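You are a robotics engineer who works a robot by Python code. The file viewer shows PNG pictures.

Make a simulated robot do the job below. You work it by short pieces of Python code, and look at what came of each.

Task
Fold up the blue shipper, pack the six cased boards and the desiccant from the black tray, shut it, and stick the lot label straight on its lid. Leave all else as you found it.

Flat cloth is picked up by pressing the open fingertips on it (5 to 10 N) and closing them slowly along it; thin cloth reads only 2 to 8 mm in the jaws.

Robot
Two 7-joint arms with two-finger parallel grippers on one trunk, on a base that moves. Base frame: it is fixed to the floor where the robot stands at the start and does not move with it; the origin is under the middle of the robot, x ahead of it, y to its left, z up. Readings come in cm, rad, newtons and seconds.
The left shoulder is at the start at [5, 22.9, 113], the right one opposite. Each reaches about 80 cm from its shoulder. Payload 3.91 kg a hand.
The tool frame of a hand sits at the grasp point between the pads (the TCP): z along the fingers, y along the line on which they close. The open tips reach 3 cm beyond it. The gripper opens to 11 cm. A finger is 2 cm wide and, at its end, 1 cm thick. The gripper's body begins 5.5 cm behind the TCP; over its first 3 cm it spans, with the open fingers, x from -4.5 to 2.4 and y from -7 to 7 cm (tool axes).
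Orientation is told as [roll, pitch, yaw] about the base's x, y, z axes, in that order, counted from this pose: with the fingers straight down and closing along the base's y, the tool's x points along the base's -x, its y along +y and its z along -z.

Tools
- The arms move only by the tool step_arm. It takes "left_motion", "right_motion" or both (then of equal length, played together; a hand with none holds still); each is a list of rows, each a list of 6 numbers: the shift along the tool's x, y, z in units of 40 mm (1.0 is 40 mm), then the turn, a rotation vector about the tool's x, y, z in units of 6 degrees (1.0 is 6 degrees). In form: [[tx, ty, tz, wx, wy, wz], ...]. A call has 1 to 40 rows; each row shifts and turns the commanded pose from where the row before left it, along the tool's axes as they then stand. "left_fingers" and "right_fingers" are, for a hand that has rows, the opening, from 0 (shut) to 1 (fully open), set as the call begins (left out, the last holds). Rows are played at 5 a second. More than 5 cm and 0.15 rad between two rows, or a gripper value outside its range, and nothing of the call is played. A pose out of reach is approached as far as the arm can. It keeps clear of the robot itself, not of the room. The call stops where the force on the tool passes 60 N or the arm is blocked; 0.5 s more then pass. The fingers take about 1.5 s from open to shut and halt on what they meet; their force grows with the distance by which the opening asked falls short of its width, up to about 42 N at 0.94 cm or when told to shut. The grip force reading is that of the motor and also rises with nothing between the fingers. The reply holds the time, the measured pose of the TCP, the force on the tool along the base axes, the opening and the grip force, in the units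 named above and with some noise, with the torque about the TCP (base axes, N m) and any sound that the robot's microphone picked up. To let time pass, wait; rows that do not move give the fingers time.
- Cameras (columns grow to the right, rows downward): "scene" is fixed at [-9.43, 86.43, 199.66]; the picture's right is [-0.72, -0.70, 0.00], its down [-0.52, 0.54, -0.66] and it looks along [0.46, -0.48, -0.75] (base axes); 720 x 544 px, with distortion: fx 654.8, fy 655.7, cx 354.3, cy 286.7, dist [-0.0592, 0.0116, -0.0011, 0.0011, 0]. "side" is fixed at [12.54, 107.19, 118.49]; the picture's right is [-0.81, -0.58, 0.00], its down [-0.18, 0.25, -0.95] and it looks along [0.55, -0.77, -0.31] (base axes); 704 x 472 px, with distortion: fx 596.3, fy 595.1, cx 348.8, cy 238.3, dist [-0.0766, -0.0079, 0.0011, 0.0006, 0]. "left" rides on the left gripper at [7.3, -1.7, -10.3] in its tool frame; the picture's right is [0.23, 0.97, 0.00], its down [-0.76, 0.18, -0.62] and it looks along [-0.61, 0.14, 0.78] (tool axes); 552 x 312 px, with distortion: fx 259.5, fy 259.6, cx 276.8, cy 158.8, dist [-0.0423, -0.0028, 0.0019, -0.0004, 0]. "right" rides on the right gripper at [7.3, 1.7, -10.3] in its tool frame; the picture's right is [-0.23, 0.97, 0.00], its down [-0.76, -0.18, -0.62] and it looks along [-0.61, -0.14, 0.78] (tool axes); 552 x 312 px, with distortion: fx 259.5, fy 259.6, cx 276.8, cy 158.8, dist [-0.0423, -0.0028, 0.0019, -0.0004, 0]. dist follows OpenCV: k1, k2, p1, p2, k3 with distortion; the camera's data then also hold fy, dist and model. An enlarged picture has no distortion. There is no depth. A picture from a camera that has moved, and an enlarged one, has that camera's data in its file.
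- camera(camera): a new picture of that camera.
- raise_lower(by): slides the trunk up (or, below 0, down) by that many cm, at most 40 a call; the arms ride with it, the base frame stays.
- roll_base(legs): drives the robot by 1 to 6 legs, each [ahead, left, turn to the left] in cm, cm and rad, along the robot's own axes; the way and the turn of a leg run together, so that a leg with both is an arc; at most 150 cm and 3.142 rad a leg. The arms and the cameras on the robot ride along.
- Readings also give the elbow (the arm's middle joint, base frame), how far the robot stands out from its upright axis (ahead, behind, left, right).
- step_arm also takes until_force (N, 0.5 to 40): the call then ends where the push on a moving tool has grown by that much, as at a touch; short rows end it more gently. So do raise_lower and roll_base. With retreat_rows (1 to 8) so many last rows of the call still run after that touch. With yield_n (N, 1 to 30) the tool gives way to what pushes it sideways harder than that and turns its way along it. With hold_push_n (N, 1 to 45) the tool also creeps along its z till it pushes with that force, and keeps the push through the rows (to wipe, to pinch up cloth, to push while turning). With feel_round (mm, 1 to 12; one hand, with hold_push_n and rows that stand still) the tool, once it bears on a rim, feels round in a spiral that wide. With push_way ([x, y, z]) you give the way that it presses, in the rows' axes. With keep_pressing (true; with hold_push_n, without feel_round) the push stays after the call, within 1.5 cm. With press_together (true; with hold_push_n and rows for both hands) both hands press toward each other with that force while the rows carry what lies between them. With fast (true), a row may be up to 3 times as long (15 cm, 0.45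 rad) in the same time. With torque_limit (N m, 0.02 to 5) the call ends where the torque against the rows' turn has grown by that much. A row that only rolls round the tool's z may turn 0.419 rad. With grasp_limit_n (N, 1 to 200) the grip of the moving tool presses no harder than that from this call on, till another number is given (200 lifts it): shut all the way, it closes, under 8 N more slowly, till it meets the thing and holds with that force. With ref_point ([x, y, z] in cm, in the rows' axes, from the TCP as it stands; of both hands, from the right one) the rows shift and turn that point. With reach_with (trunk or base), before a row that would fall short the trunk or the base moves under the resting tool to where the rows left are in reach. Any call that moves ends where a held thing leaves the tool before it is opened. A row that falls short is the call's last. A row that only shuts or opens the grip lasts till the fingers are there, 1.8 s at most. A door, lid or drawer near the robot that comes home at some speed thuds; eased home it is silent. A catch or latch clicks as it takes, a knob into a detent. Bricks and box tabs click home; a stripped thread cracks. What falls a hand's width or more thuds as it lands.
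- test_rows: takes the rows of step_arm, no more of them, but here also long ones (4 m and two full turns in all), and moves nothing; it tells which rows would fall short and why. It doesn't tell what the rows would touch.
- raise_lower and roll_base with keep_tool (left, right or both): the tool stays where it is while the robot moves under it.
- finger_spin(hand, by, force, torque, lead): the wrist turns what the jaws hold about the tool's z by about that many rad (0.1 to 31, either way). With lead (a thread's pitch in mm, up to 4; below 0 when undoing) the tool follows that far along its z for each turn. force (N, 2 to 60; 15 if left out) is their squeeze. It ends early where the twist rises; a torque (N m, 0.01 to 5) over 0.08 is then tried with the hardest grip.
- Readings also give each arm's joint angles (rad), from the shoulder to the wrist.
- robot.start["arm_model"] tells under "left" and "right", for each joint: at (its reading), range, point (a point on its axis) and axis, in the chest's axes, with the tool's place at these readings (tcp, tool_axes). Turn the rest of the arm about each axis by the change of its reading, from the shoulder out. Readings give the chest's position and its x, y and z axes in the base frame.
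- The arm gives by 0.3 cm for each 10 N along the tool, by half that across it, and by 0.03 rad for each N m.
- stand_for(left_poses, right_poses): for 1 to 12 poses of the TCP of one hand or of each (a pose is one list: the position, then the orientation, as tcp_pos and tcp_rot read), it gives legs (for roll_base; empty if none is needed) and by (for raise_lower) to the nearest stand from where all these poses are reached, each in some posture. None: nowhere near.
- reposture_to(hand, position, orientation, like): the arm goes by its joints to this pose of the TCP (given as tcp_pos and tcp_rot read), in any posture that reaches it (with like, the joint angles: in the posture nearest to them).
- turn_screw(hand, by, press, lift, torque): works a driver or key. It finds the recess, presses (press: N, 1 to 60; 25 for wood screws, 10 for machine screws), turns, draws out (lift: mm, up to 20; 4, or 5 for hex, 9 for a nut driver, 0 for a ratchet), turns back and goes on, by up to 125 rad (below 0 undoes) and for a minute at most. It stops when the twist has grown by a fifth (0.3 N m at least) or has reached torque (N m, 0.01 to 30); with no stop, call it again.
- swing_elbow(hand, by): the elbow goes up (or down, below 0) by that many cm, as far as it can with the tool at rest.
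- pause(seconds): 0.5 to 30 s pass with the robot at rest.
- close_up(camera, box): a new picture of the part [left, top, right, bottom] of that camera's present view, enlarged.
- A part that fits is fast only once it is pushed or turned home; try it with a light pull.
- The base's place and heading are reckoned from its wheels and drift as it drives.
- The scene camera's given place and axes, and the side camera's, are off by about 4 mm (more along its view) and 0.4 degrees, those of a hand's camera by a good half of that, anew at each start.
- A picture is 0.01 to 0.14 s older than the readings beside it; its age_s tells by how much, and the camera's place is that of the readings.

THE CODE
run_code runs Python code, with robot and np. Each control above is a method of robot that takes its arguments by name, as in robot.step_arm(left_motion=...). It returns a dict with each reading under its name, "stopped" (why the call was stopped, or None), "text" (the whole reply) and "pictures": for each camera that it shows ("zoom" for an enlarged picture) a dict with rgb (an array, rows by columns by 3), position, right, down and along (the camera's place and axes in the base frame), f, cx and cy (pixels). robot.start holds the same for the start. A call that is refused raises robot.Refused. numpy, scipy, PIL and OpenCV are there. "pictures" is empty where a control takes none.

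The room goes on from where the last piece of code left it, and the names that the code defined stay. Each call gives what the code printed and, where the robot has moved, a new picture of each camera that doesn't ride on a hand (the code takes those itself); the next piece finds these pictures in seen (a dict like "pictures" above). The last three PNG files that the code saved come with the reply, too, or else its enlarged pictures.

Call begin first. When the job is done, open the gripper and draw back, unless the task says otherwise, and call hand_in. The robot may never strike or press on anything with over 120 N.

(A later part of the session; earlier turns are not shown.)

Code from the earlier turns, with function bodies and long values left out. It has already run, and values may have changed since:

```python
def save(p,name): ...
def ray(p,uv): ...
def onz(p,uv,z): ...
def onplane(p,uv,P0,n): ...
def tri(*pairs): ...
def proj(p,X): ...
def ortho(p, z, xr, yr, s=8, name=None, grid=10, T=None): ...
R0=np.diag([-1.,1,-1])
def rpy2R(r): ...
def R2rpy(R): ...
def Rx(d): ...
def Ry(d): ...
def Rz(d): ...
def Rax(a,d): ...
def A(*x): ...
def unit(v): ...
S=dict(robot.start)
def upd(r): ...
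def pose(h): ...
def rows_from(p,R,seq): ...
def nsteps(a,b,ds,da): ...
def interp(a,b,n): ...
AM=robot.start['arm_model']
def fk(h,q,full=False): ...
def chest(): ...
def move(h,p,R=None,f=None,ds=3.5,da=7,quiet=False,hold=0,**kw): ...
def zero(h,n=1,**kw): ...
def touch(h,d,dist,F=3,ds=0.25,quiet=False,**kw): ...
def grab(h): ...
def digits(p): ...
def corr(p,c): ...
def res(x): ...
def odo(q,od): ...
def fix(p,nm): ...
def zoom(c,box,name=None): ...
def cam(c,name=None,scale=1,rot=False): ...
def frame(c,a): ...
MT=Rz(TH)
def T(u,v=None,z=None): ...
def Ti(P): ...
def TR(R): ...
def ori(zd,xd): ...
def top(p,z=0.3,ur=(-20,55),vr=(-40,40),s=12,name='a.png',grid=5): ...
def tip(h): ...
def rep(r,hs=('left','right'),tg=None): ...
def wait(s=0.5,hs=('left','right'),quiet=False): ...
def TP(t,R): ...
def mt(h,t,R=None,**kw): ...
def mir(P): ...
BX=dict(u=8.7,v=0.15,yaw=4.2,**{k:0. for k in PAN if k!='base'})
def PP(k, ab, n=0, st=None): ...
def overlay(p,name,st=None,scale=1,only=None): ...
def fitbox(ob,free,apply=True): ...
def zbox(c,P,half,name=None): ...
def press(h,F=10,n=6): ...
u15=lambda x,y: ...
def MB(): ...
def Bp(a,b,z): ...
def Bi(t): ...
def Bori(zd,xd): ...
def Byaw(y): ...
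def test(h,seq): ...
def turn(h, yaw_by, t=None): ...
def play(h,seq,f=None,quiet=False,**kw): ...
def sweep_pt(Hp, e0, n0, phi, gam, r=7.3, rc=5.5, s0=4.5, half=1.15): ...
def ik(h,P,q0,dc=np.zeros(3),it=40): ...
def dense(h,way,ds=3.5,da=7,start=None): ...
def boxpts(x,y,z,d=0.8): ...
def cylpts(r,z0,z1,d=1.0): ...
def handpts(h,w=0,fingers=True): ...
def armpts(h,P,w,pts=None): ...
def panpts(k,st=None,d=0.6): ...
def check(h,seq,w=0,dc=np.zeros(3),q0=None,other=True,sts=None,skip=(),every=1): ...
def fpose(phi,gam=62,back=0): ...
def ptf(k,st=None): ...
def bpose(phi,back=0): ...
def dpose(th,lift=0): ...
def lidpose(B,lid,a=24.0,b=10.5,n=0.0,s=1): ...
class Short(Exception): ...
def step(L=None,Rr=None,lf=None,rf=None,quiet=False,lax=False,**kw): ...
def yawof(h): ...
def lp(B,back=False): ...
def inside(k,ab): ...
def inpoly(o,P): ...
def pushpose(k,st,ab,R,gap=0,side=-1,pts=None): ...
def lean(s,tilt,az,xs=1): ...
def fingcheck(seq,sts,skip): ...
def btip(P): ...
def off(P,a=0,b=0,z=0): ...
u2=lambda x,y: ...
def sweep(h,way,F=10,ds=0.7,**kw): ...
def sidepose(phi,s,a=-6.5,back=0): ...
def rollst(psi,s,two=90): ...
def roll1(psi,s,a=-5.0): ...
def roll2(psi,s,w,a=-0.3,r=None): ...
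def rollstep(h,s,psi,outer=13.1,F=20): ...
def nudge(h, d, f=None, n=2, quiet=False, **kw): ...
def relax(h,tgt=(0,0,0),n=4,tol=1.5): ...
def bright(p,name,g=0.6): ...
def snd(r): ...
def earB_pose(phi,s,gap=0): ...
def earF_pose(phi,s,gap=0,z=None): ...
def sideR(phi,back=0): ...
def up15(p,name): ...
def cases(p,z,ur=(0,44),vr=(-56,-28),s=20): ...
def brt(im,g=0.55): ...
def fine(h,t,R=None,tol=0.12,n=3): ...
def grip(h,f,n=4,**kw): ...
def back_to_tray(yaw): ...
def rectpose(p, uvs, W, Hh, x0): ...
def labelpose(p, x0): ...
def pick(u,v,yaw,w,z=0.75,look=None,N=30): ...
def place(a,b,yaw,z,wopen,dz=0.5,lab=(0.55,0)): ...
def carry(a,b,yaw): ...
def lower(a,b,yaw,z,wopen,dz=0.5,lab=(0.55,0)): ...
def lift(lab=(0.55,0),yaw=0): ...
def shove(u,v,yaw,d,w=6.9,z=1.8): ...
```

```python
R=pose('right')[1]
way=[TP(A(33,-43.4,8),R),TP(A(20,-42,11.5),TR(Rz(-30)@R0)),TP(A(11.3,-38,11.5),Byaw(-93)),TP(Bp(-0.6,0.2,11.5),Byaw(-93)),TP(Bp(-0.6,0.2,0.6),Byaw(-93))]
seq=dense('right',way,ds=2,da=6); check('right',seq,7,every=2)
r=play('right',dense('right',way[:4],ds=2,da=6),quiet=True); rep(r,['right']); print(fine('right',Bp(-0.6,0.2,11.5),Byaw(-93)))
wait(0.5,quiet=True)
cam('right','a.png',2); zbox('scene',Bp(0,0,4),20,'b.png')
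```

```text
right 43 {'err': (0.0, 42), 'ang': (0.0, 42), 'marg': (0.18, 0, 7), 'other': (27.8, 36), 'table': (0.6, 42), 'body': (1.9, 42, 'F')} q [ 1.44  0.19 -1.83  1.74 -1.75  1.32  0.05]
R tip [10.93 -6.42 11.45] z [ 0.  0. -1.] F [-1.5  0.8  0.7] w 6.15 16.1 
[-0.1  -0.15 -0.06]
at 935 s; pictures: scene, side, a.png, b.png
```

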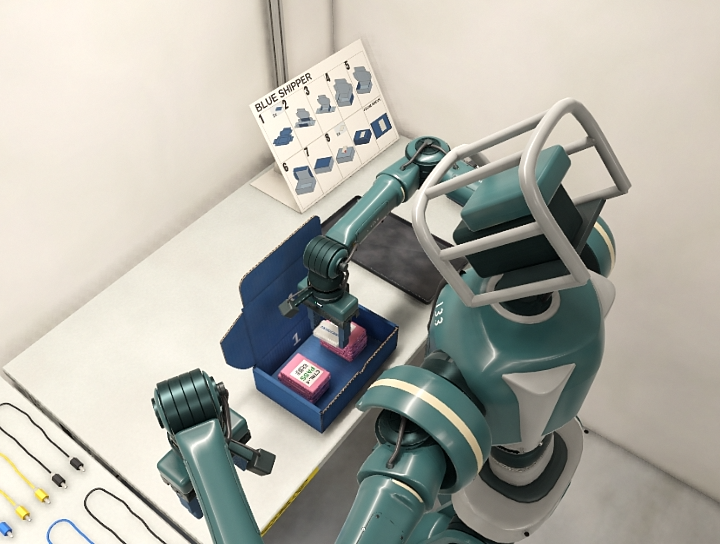

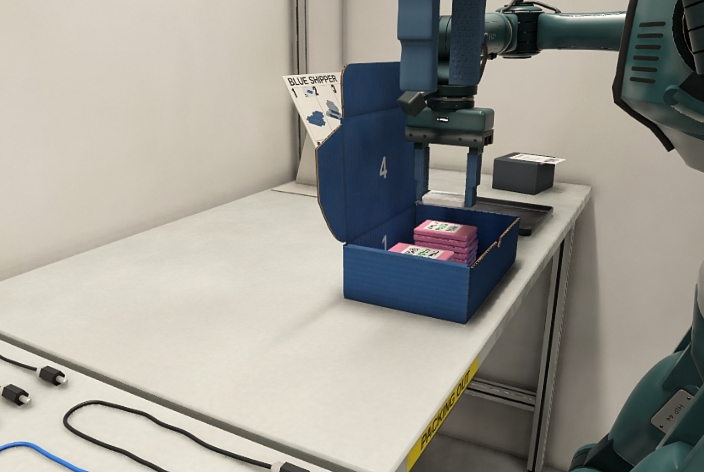

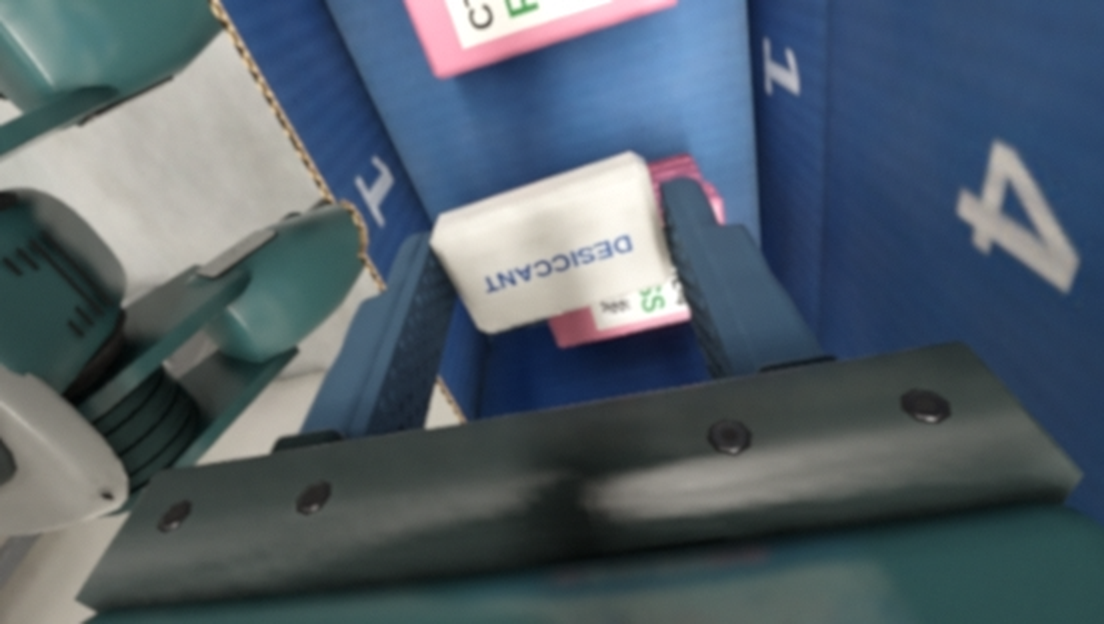

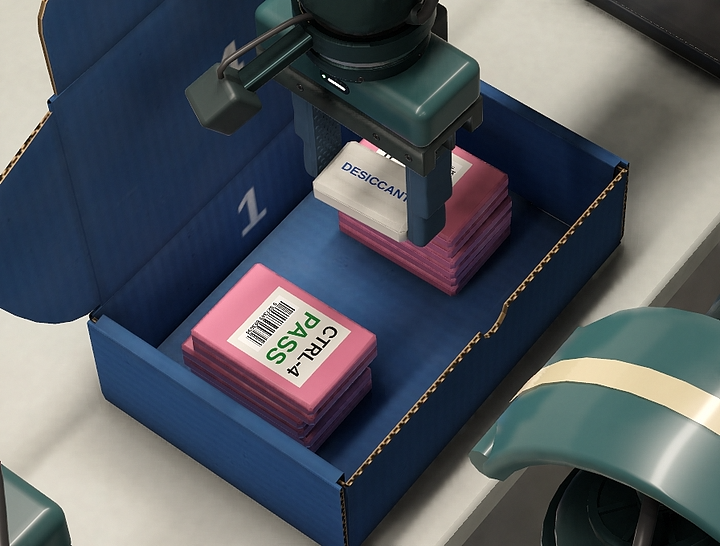

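```python
lower(-0.4,0.25,-93,0.3,7.2,dz=0.25,lab=None)
cam('right','a.png',2)
play('right',dense('right',[TP(A(9,-32,13),Byaw(-93))],ds=3),quiet=True)
zbox('scene',Bp(0,0,4),20,'b.png'); zbox('scene',A(22,-43,0),22,'c.png')
```

```text
in box, error [ 0.19  0.01 -0.14] w 6.14
set down at [-0.14  0.29  0.5 ] expected z 0.55 True
at 950 s; pictures: scene, side, a.png, b.png, c.png
```

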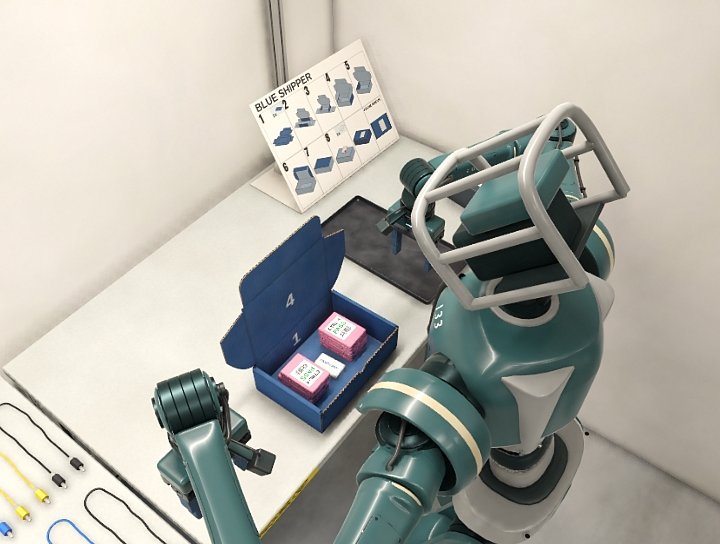

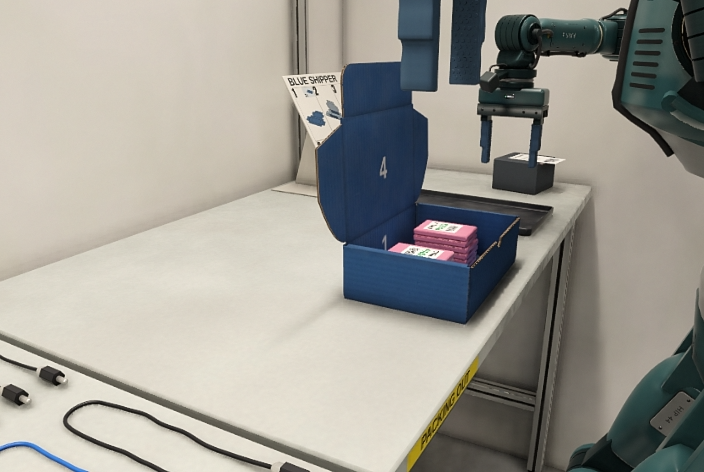

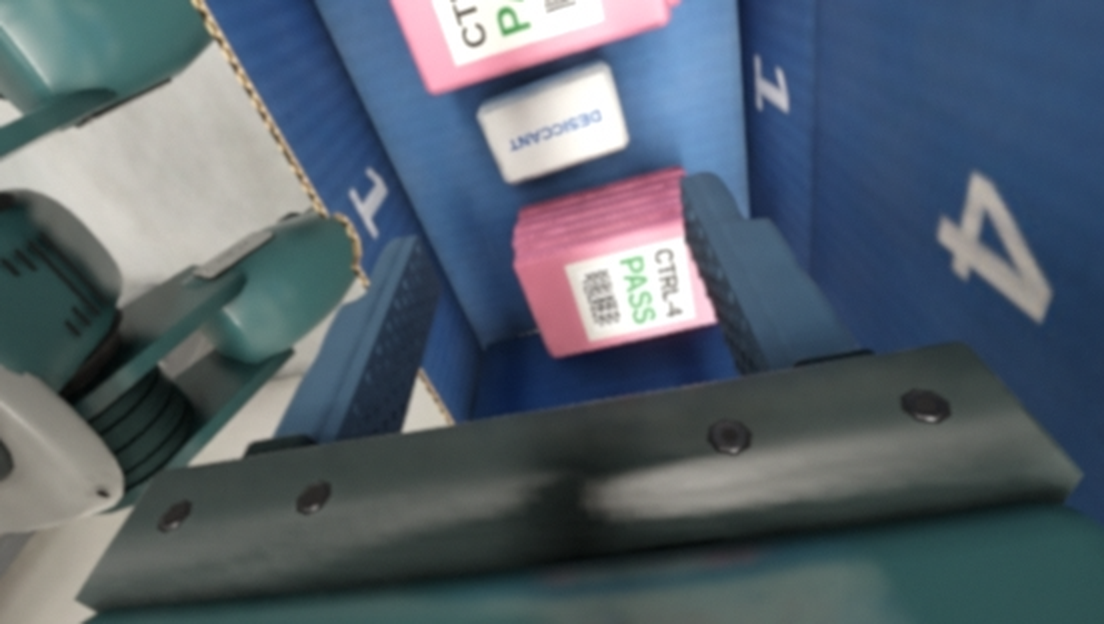

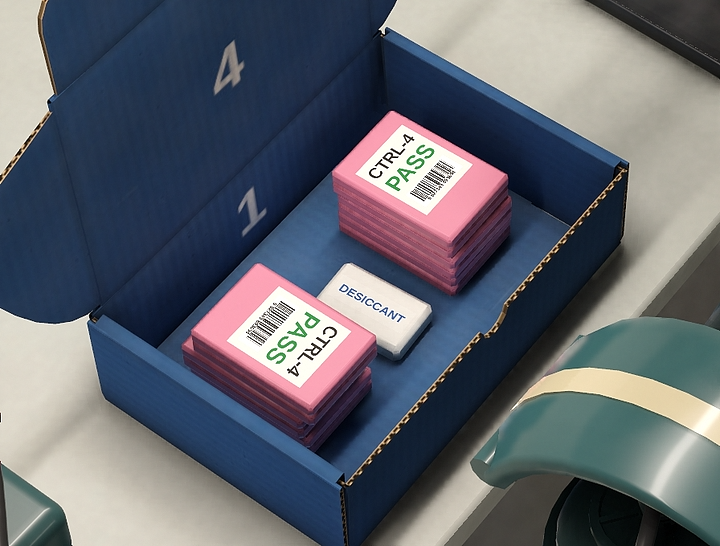

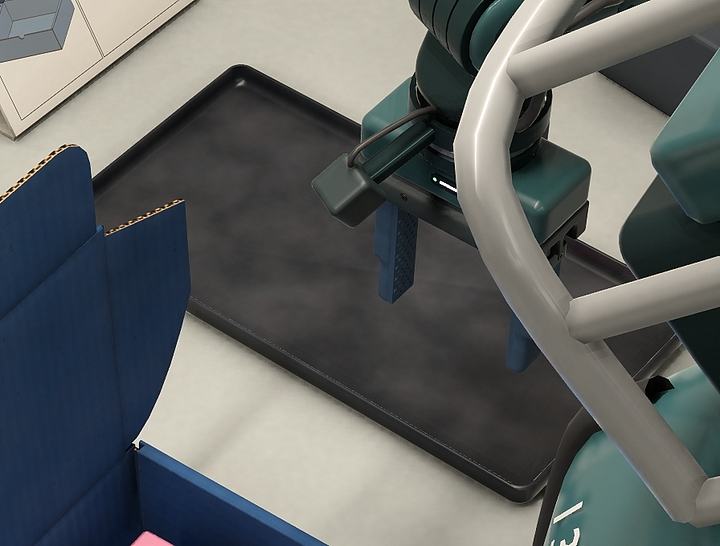

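```python
PH=lidpose(BX['B'],BX['lid'],a=29.6,b=10.3,s=-1); print(btip(PH))
pre=off(PH,0,-11.5,0)
way=[TP(A(14,-34,20),lean(-1,25,0,-1)),TP(Bp(8,-24,22),lean(-1,60,0,-1)),pre]
seq=dense('right',way+[PH]); check('right',seq,4,skip=('lid','wR'),every=2); test('right',seq)
print(S['right_joint angles'],S['left_joint angles'])
```

```text
[  9.34 -10.3   21.36]
right 18 {'err': (0.0, 17), 'ang': (0.0, 17), 'marg': (0.31, 0, 4), 'other': (42.2, 17), 'table': (14.5, 0), 'body': (6.9, 17, 'tuck')} q [ 1.08  0.94 -1.33  1.62 -0.18  0.93 -1.69]
right every row is in reach
[1.573, 1.131, -1.576, 2.26, -1.566, 1.56, -0.408] [1.278, 1.827, -0.675, 2.189, -1.124, 2.011, -2.644]
at 950 s; pictures: scene, side
```

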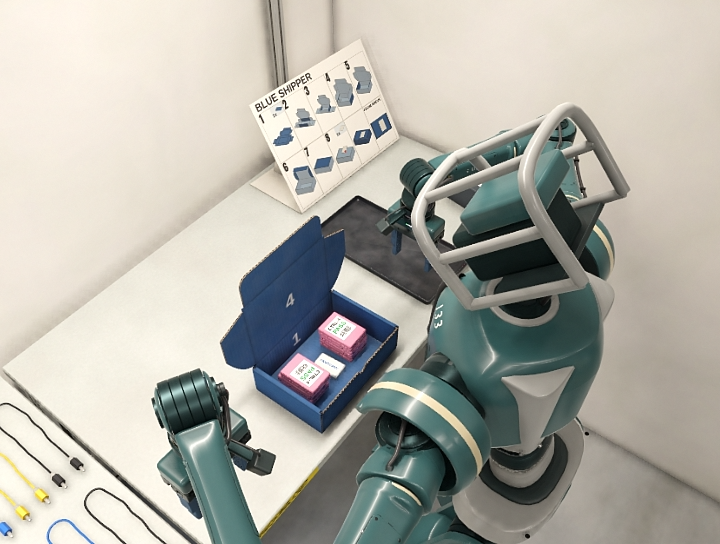

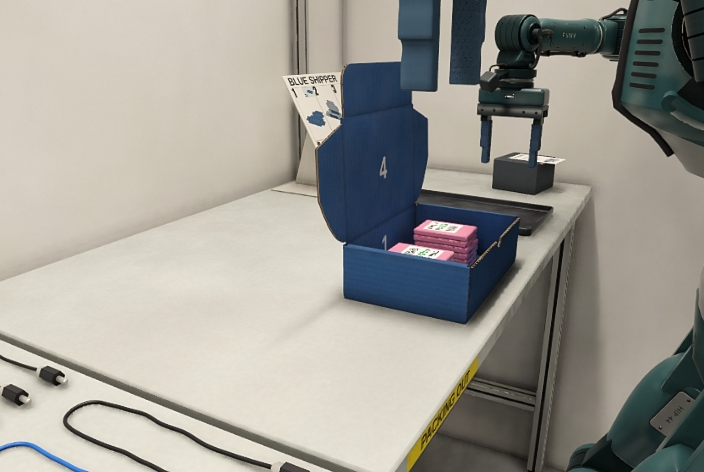

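```python
r=play('right',dense('right',way),f=4/11,quiet=True); rep(r,['right']); wait(0.5,quiet=True)
p=cam('right'); overlay(p,'a.png',scale=2)
z=zbox('side',Bp(5,0,16),25); overlay(z,'b.png',scale=1.5)
```

```text
R tip [ 21.59 -28.1   21.56] z [-0.01  1.   -0.  ] F [-0.2 -0.5  0.3] w 4.01 0.1
at 954 s; pictures: scene, side, a.png, b.png
```

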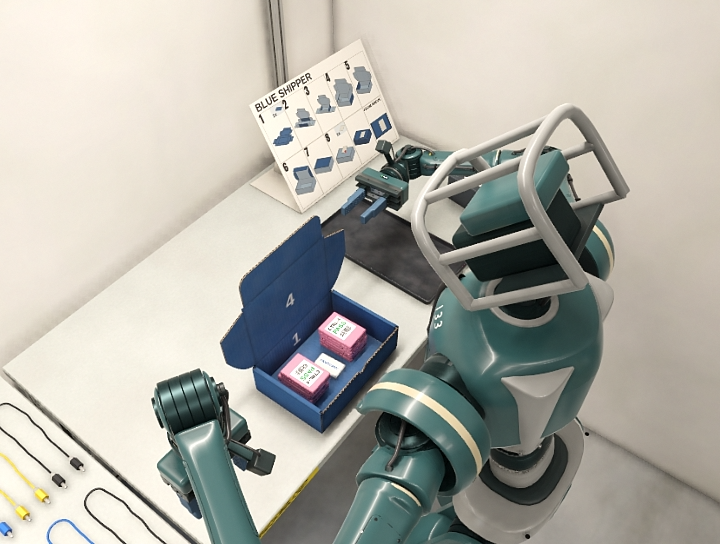

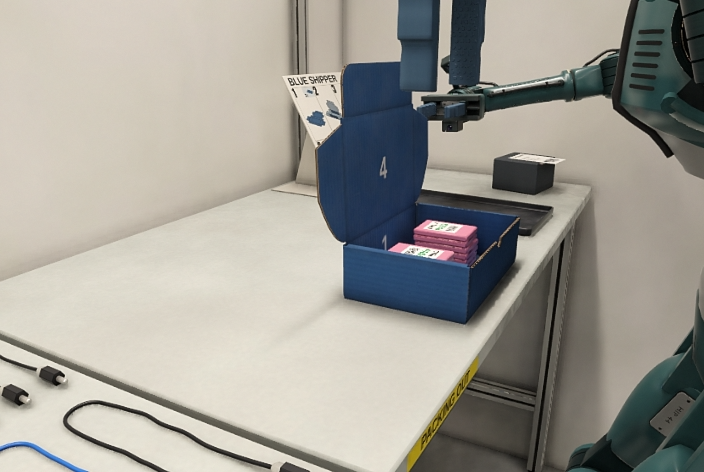

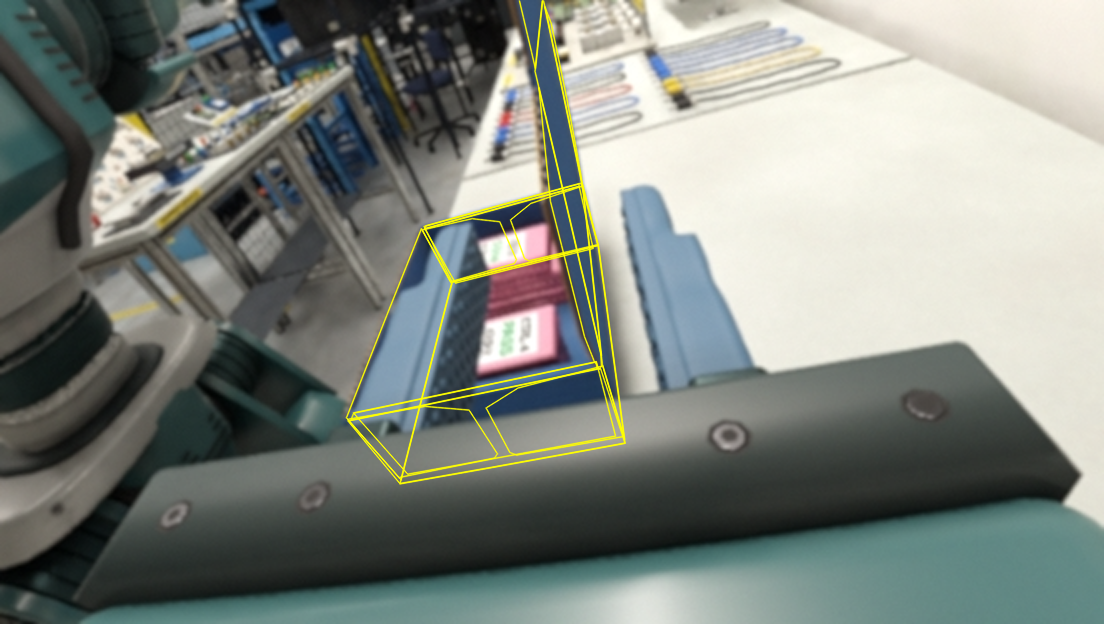

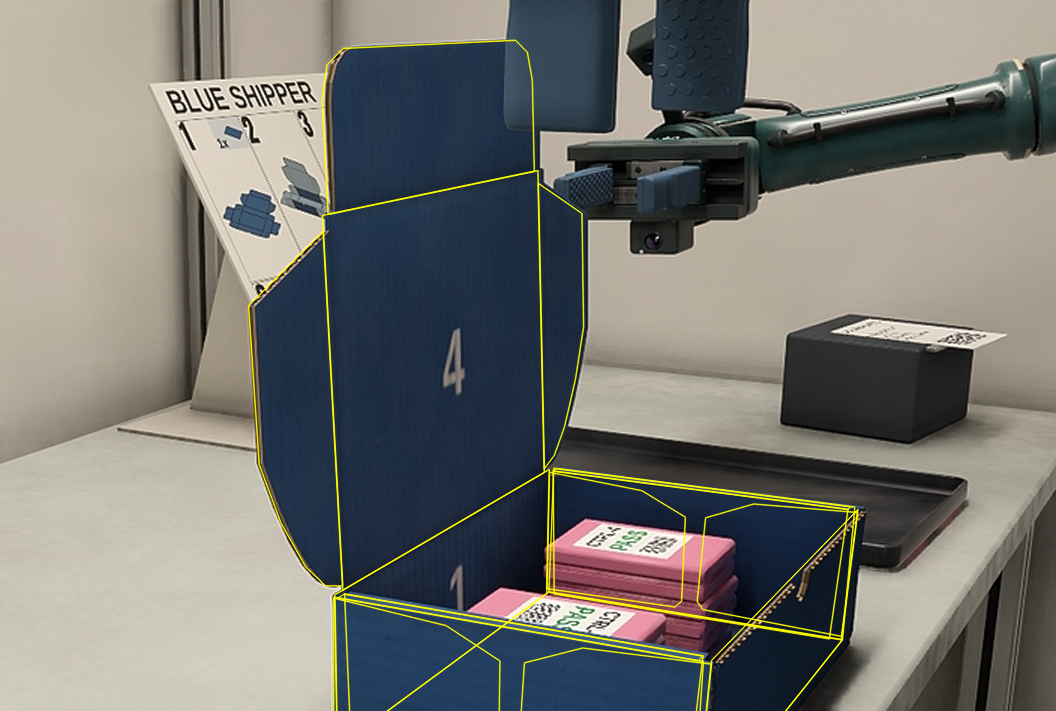

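```python
PH2=off(PH,-0.1,0.1,0)
sweep('right',[PH2],F=3,ds=0.8,quiet=True); print(fine('right',Ti(PH2[0]+3*PH2[1][:,2]),PH2[1]))
grip('right',0.9/11,4); cam('right','a.png',2)
rep(grip('right',0,5,grasp_limit_n=200),['right']); wait(0.5)
z=zbox('scene',Bp(8,-8,18),18); overlay(z,'b.png',scale=1.5)
```

```text
[-0.05  0.   -0.03]
R tip [ 21.13 -16.56  21.31] z [-0.01  1.    0.  ] F [ 1.7 -0.2  0.2] w 0.25 41.9 
  L tip [-2.08 33.83 29.92] meanF [ 0.17 -0.09 -0.16] M [-0.01  0.    0.  ] w 7.51
  R tip [ 21.13 -16.56  21.31] meanF [ 1.04 -0.28  0.16] M [-0.03 -0.11 -0.08] w 0.25
at 965 s; pictures: scene, side, a.png, b.png
```

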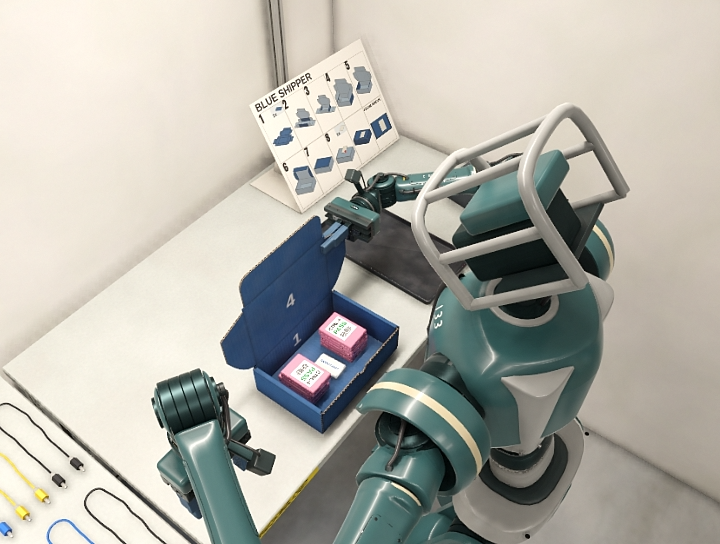

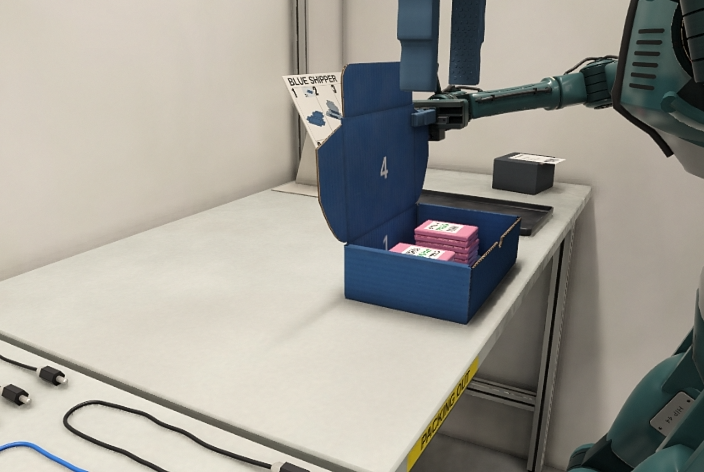

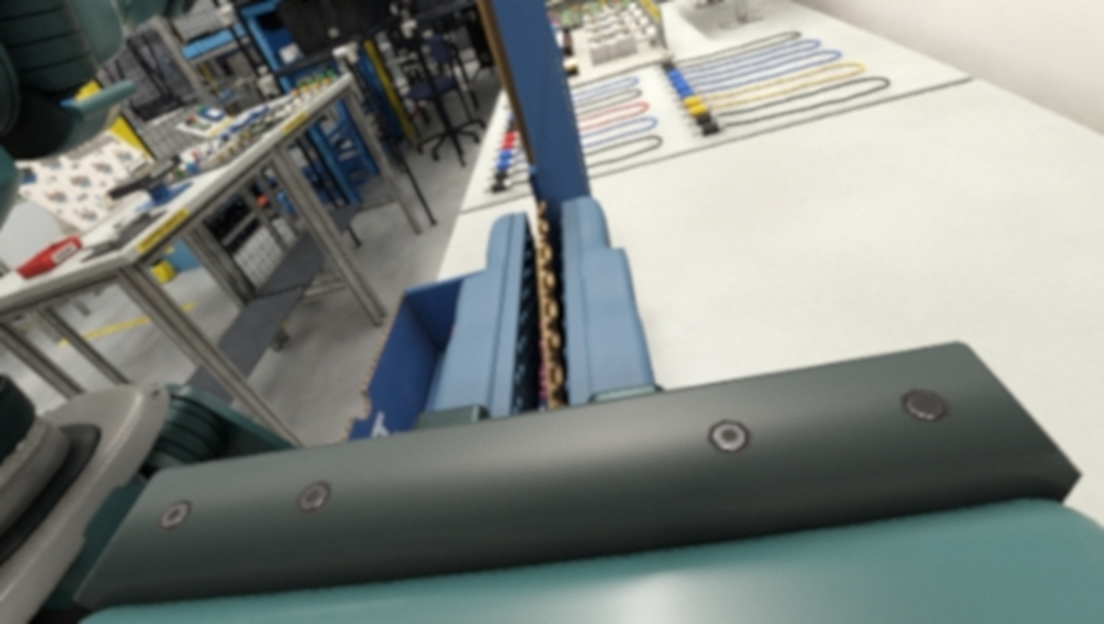

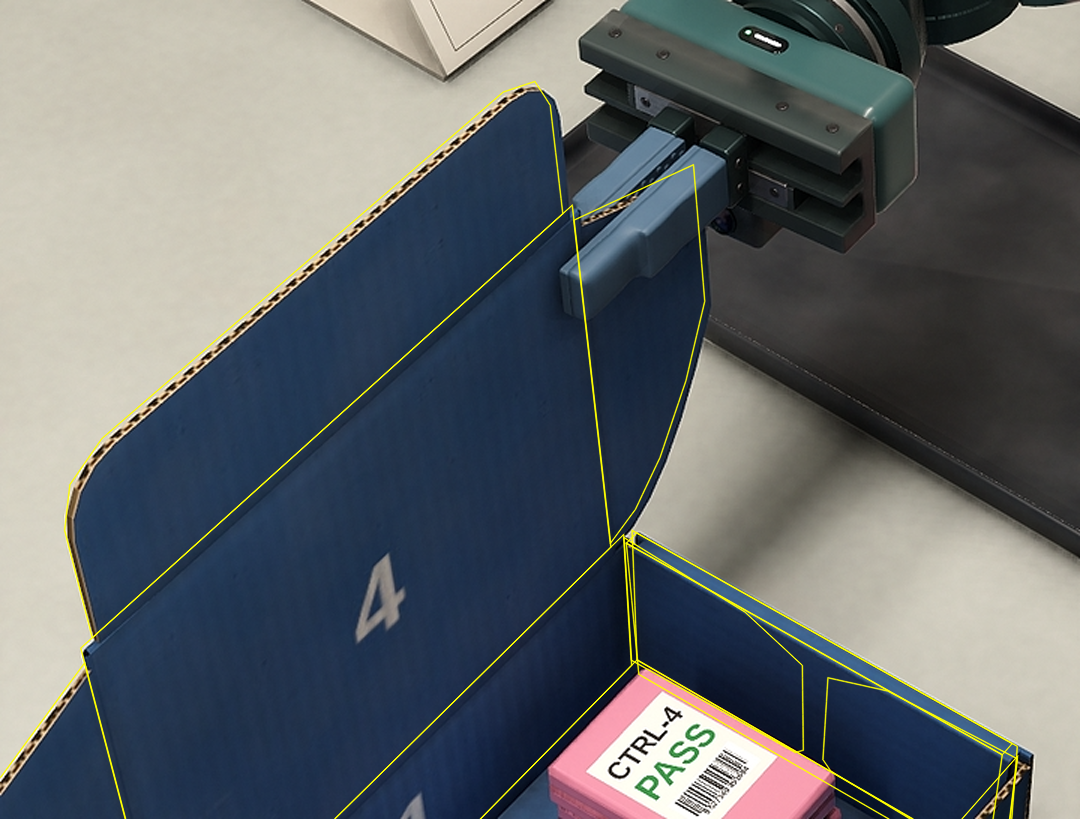

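```python
BX['lid']=-2.2
def tuckway(R,phis,r=5.0,b=-1):
    return [pushpose('tuck',dict(BX,tuck=ph),(32.06+r,b),R) for ph in phis]
phis=list(range(0,101,10))
for nm,R in (('yaw0',Byaw(0)),('lean',lean(1,25,0,-1)),('lean45',lean(1,25,45,-1))):
    W=tuckway(R,phis); pre=off(W[0],1.5,0,0); hi=off(pre,0,0,6)
    app=[TP(A(8,22,34),Byaw(0)),hi,pre]
    seq=dense('left',app); print(nm); q=check('left',seq,0,every=2)
    check('left',W,0,q0=q,sts=[dict(BX,tuck=ph) for ph in phis]); test('left',dense('left',app+W[::2],ds=6,da=10))
    print([btip(w).round(1).tolist() for w in W[::2]])
```

```text
yaw0
left 17 {'err': (2.6, 1), 'ang': (7.9, 1), 'marg': (0.0, 1, 6), 'other': (10.5, 16), 'table': (28.7, 16), 'body': (5.9, 16, 'tuck')} q [ 2.12  0.13 -1.92  1.22 -0.97  1.54 -2.15]
left 11 {'err': (0.0, 10), 'ang': (0.0, 10), 'marg': (0.49, 0, 6), 'other': (8.7, 10), 'table': (23.5, 10), 'body': (5.8, 0, 'tuck')} q [ 2.16  0.24 -1.95  1.66 -1.    1.34 -1.88]
left left hand would fall short: row 7, 8, 9, 10, 11, 12, 13, 14, 15, 16 (row 7: joint 2 at its end (1 is at the shoulder); short by 3.1 cm and 0.0 rad; another posture of the arm reaches the last pose; with reach_with the robot looks for a place from which the rows are in reach)
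[[10.9, -1.0, 28.7], [9.0, -1.0, 28.9], [7.2, -1.0, 28.4], [5.6, -1.0, 27.1], [4.6, -1.0, 25.3], [4.4, -1.0, 23.5]]
lean
left 21 {'err': (2.6, 1), 'ang': (7.9, 1), 'marg': (0.0, 1, 6), 'other': (10.9, 20), 'table': (28.3, 20), 'body': (4.5, 20, 'tuck')} q [ 2.22  0.36 -2.1   1.44 -0.63  1.09 -0.78]
left 11 {'err': (0.0, 10), 'ang': (0.0, 10), 'marg': (0.38, 10, 3), 'other': (9.0, 10), 'table': (23.5, 10), 'body': (4.5, 0, 'tuck')} q [ 2.3   0.45 -2.18  1.85 -0.71  0.83 -0.6 ]
left left hand would fall short: row 11, 12, 13, 14, 15, 16, 17, 18, 19 (row 11: joint 1, 2 at its end (1 is at the shoulder); short by 1.6 cm and 0.07 rad; another posture of the arm reaches the last pose; with reach_with the robot looks for a place from which the rows are in reach)
[[10.9, -1.0, 28.7], [9.1, -1.0, 29.0], [7.4, -1.0, 28.5], [5.8, -1.0, 27.4], [4.7, -1.0, 25.7], [4.4, -1.0, 23.9]]
lean45
left 27 {'err': (2.6, 1), 'ang': (7.9, 1), 'marg': (0.0, 1, 6), 'other': (11.0, 26), 'table': (28.2, 26), 'body': (4.4, 26, 'tuck')} q [ 2.41  0.28 -2.26  1.63 -0.83  0.82  0.2 ]
left 11 {'err': (0.0, 10), 'ang': (0.0, 10), 'marg': (0.3, 9, 3), 'other': (9.0, 10), 'table': (23.4, 10), 'body': (4.4, 0, 'tuck')} q [ 2.5   0.33 -2.27  2.05 -1.11  0.64  0.61]
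left left hand would fall short: row 15, 16, 17, 18, 19, 20, 21, 22, 23, 24 (row 15: joint 2 at its end (1 is at the shoulder); short by 1.3 cm and 0.07 rad; another posture of the arm reaches the last pose; with reach_with the robot looks for a place from which the rows are in reach)
[[12.5, -1.0, 28.7], [9.5, -1.0, 29.1], [7.6, -1.0, 28.7], [5.9, -1.0, 27.6], [4.7, -1.0, 25.8], [4.4, -1.0, 23.8]]
at 965 s; pictures: scene, side
```

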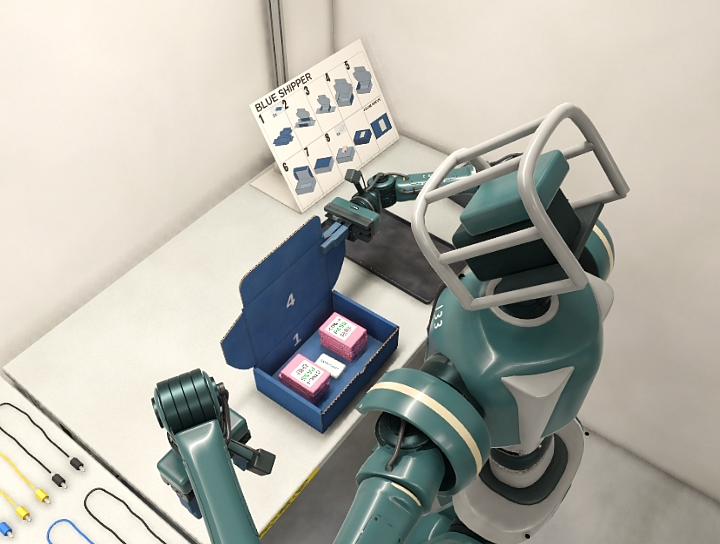

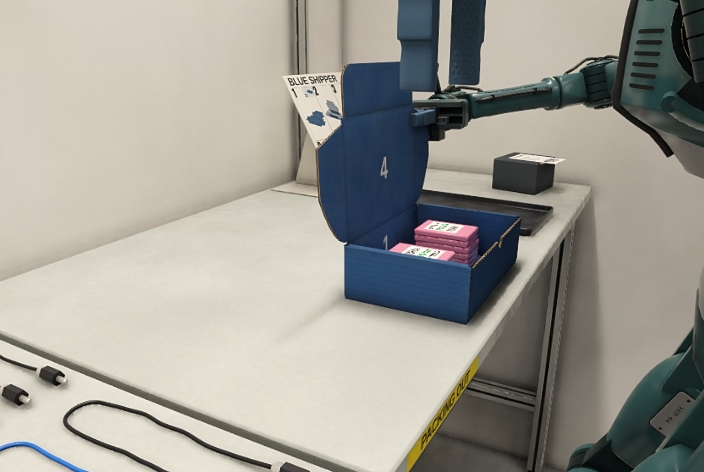

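```python
for tl,az,b in ((45,0,0),(50,0,1),(60,0,4),(45,-15,0)):
    R=lean(1,tl,az,-1)
    W=tuckway(R,phis,b=b); pre=off(W[0],1.5,0,0); hi=off(pre,0.5,20,1.5)
    app=[TP(A(10,32,30),lean(1,20,45,-1)),hi,pre]
    seq=dense('left',app); print(tl,az,b); q=check('left',seq,0,every=2)
    check('left',W,0,q0=q,sts=[dict(BX,tuck=ph) for ph in phis]); test('left',dense('left',app+W[::2],ds=6,da=10))
```

```text
45 0 0
left 34 {'err': (0.6, 33), 'ang': (0.9, 33), 'marg': (0.0, 33, 2), 'other': (12.0, 33), 'table': (28.0, 33), 'body': (1.5, 33, 'tuck')} q [-1.    2.57  1.03  1.55 -0.41  0.88 -1.05]
left 11 {'err': (0.0, 10), 'ang': (0.0, 10), 'marg': (0.01, 0, 2), 'other': (10.2, 10), 'table': (23.5, 10), 'body': (1.5, 0, 'tuck')} q [-0.94  2.45  0.95  1.96 -0.55  0.62 -0.91]
left every row is in reach
50 0 1
left 34 {'err': (0.0, 33), 'ang': (0.0, 33), 'marg': (0.01, 33, 2), 'other': (12.9, 33), 'table': (27.9, 33), 'body': (1.2, 33, 'tuck')} q [-0.95  2.56  0.9   1.57 -0.2   0.83 -1.25]
left 11 {'err': (0.0, 10), 'ang': (0.0, 10), 'marg': (0.04, 0, 2), 'other': (11.3, 10), 'table': (23.5, 10), 'body': (1.2, 0, 'tuck')} q [-0.93  2.39  0.89  1.98 -0.39  0.58 -1.1 ]
left every row is in reach
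60 0 4
left 35 {'err': (0.0, 34), 'ang': (0.0, 34), 'marg': (0.04, 0, 6), 'other': (15.6, 34), 'table': (27.8, 34), 'body': (2.0, 34, 'tuck')} q [-0.95  2.47  0.79  1.6   0.08  0.84 -1.56]
left 11 {'err': (0.0, 10), 'ang': (0.0, 10), 'marg': (0.13, 0, 2), 'other': (14.3, 10), 'table': (23.5, 10), 'body': (1.6, 0, 'tuck')} q [-0.9   2.29  0.74  1.99 -0.03  0.6  -1.56]
left every row is in reach
45 -15 0
left 36 {'err': (3.6, 35), 'ang': (4.9, 35), 'marg': (0.0, 33, 2), 'other': (12.1, 35), 'table': (28.0, 35), 'body': (2.6, 35, 'tuck')} q [-1.08  2.57  1.08  1.37 -0.34  1.13 -1.31]
left 11 {'err': (2.4, 0), 'ang': (3.3, 0), 'marg': (0.0, 0, 2), 'other': (10.1, 10), 'table': (23.5, 10), 'body': (1.9, 0, 'tuck')} q [-0.99  2.52  0.96  1.79 -0.36  0.85 -1.28]
left every row is in reach
at 965 s; pictures: scene, side
```

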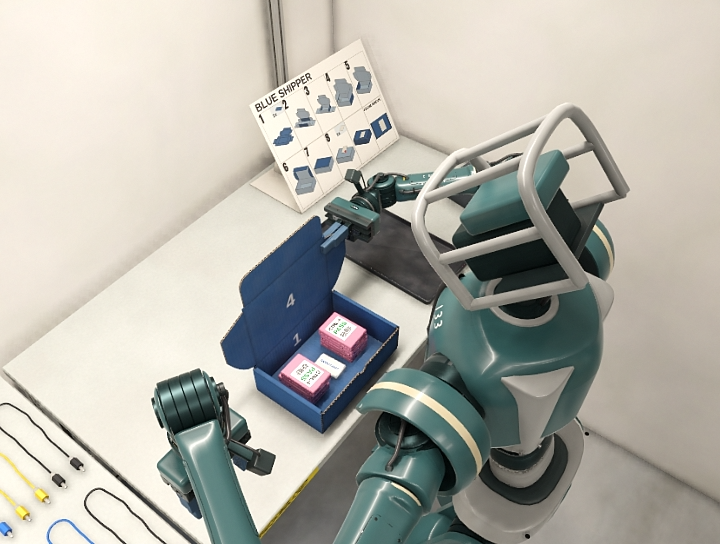

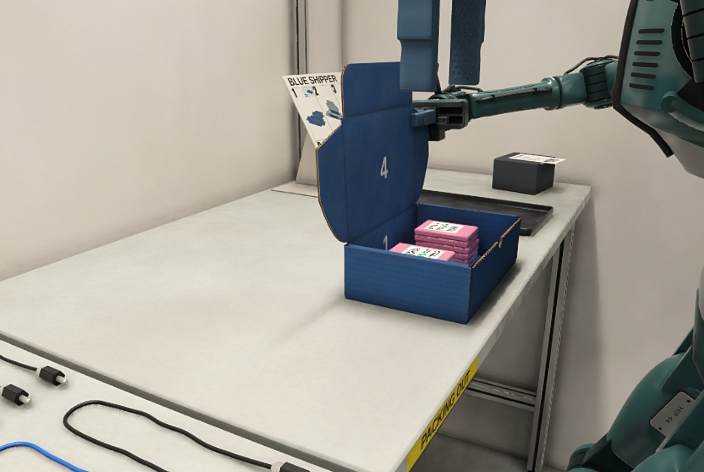

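```python
def wingway(s,R,phis,r=5.3,a=26.5):
    k='wL' if s>0 else 'wR'
    return [pushpose(k,dict(BX,**{k:ph}),(a,s*(11.78+r)),R) for ph in phis]
wph=list(range(0,136,9))
R=lean(1,85,10,-1); WL=wingway(1,R,wph)
print([btip(w).round(1).tolist() for w in WL[::3]])
preW=off(WL[0],1.3,0,0); outW=off(preW,-0.3,5,0)
appW=[TP(A(6,30,18),Byaw(0)),TP(A(14,26,18),lean(1,45,20,-1)),outW,preW]
seq=dense('left',appW); q=check('left',seq,0,every=2)
q=check('left',WL,0,q0=q,sts=[dict(BX,wL=ph) for ph in wph]); fingcheck(WL,[dict(BX,wL=ph) for ph in wph],('wL',))
test('left',dense('left',appW+WL[::3],ds=6,da=10))
```

```text
[[10.5, 17.1, 18.2], [7.7, 17.0, 18.3], [5.4, 15.7, 18.5], [4.0, 13.2, 18.6], [3.9, 10.5, 18.6], [4.8, 8.6, 18.5]]
left 30 {'err': (0.0, 29), 'ang': (0.0, 29), 'marg': (0.11, 0, 6), 'other': (27.1, 29), 'table': (14.5, 28), 'body': (5.9, 29, 'wL')} q [ 0.75  1.09 -0.93  1.56 -0.38  1.01 -1.65]
left 16 {'err': (0.0, 15), 'ang': (0.0, 15), 'marg': (0.54, 11, 4), 'other': (19.0, 15), 'table': (14.5, 0), 'body': (5.7, 15, 'lid')} q [ 0.66  1.15 -0.97  1.96 -0.41  0.65 -1.63]
 fingers (3.2, 15, 'lid')
left every row is in reach
at 965 s; pictures: scene, side
```

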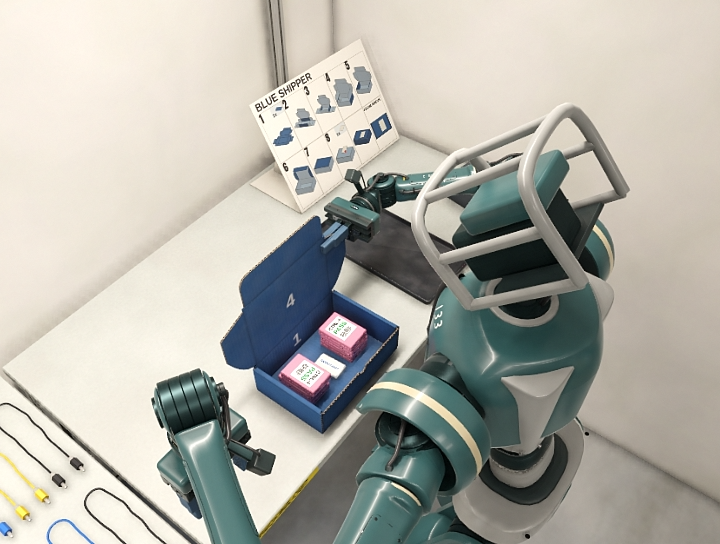

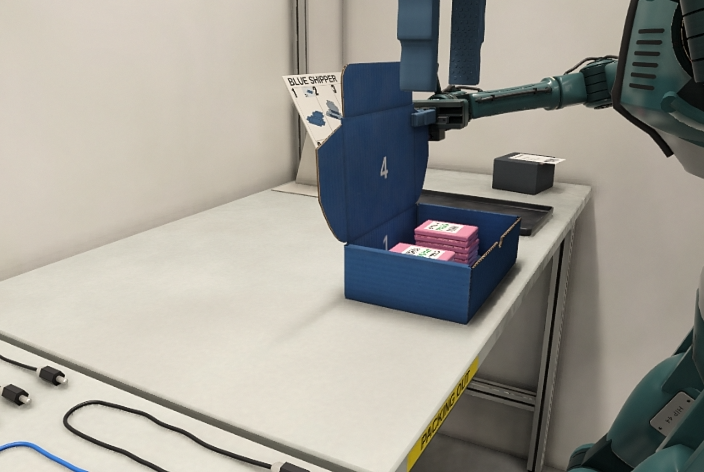

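```python
def wingway(s,R,phis,a=26.5):
    k='wL' if s>0 else 'wR'
    return [pushpose(k,dict(BX,**{k:ph}),(a,s*(11.78+np.interp(ph,[0,60],[4.7,5.2]))),R) for ph in phis]
WL=wingway(1,R,wph); preW=off(WL[0],1.3,0,0); outW=off(preW,-0.3,5,0); appW[2:]=[outW,preW]
r=play('left',dense('left',appW[:3]),f=0,quiet=True); rep(r)
sweep('left',[preW],F=3,quiet=True); wait(0.5)
p=cam('left'); overlay(p,'a.png',scale=2)
```

```text
L tip [23.01 14.94 18.14] z [ 0.18 -0.98 -0.09] F [ 1.1 -0.8  0.5] w 0.01 32.8 
R tip [ 21.12 -16.56  21.31] z [-0.01  1.    0.  ] F [ 1.5 -1.2  0.9] w 0.25 41.6 
  L tip [23.49 10.17 18.24] meanF [-0.01 -0.25 -0.16] M [-0.   -0.02  0.03] w 0.01
  R tip [ 21.12 -16.57  21.31] meanF [ 1.05 -0.6  -0.38] M [ 0.01 -0.09 -0.06] w 0.25
at 974 s; pictures: scene, side, a.png
```

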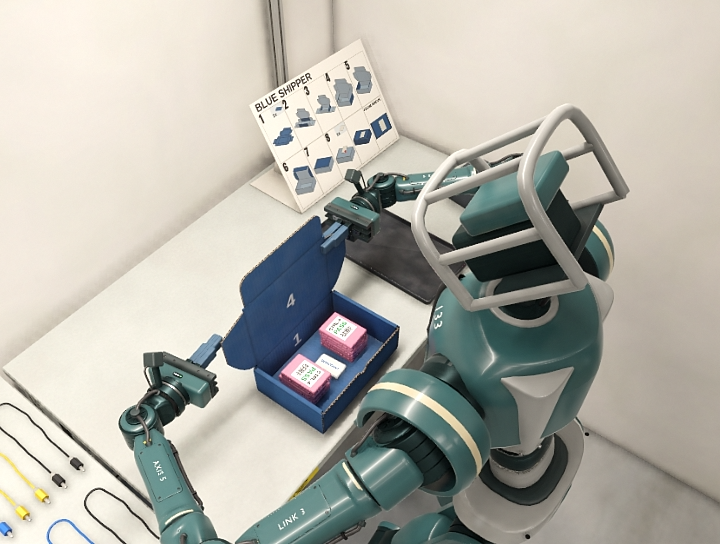

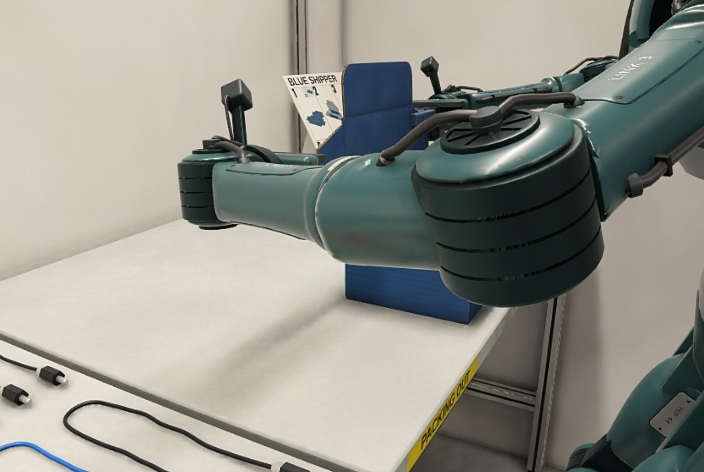

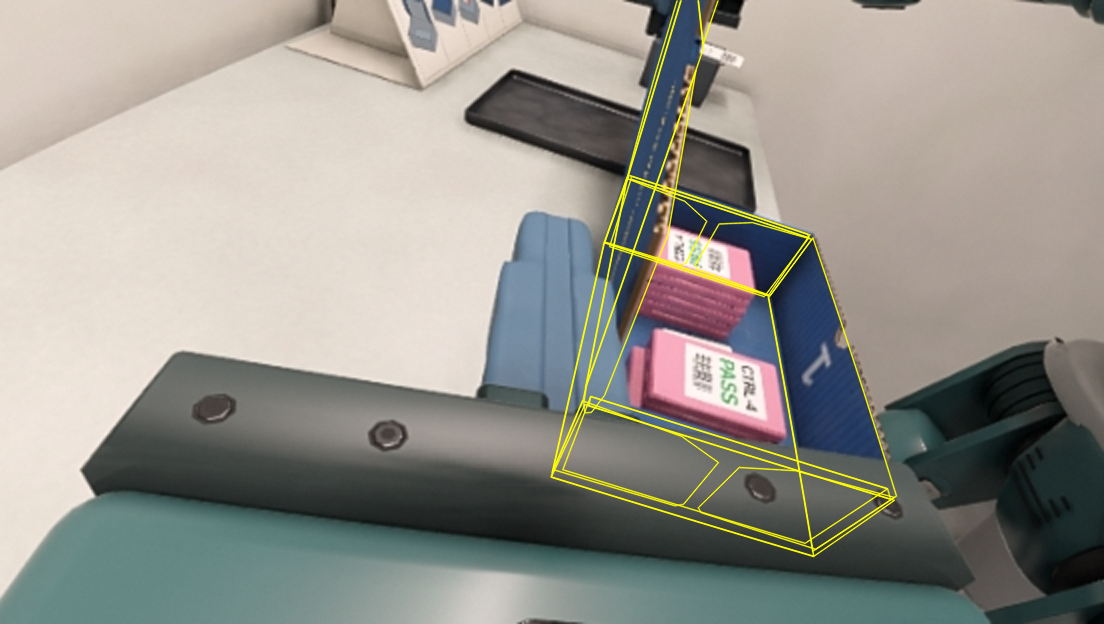

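```python
sweep('left',WL[:8],F=8,ds=0.6,quiet=True); wait(0.5)
BX['wL']=wph[7]
p=cam('left'); overlay(p,'a.png',scale=2)
z=zbox('scene',Bp(4,4,12),22); overlay(z,'b.png',scale=1.5)
```

```text
L tip [16.77  8.6  18.4 ] meanF [ 0.77  3.14 -0.45] M [ 0.04 -0.03  0.02] w 0.01
  R tip [ 21.04 -16.88  21.28] meanF [-0.96 -3.39  0.26] M [0.05 0.02 0.46] w 0.27
at 978 s; pictures: scene, side, a.png, b.png
```

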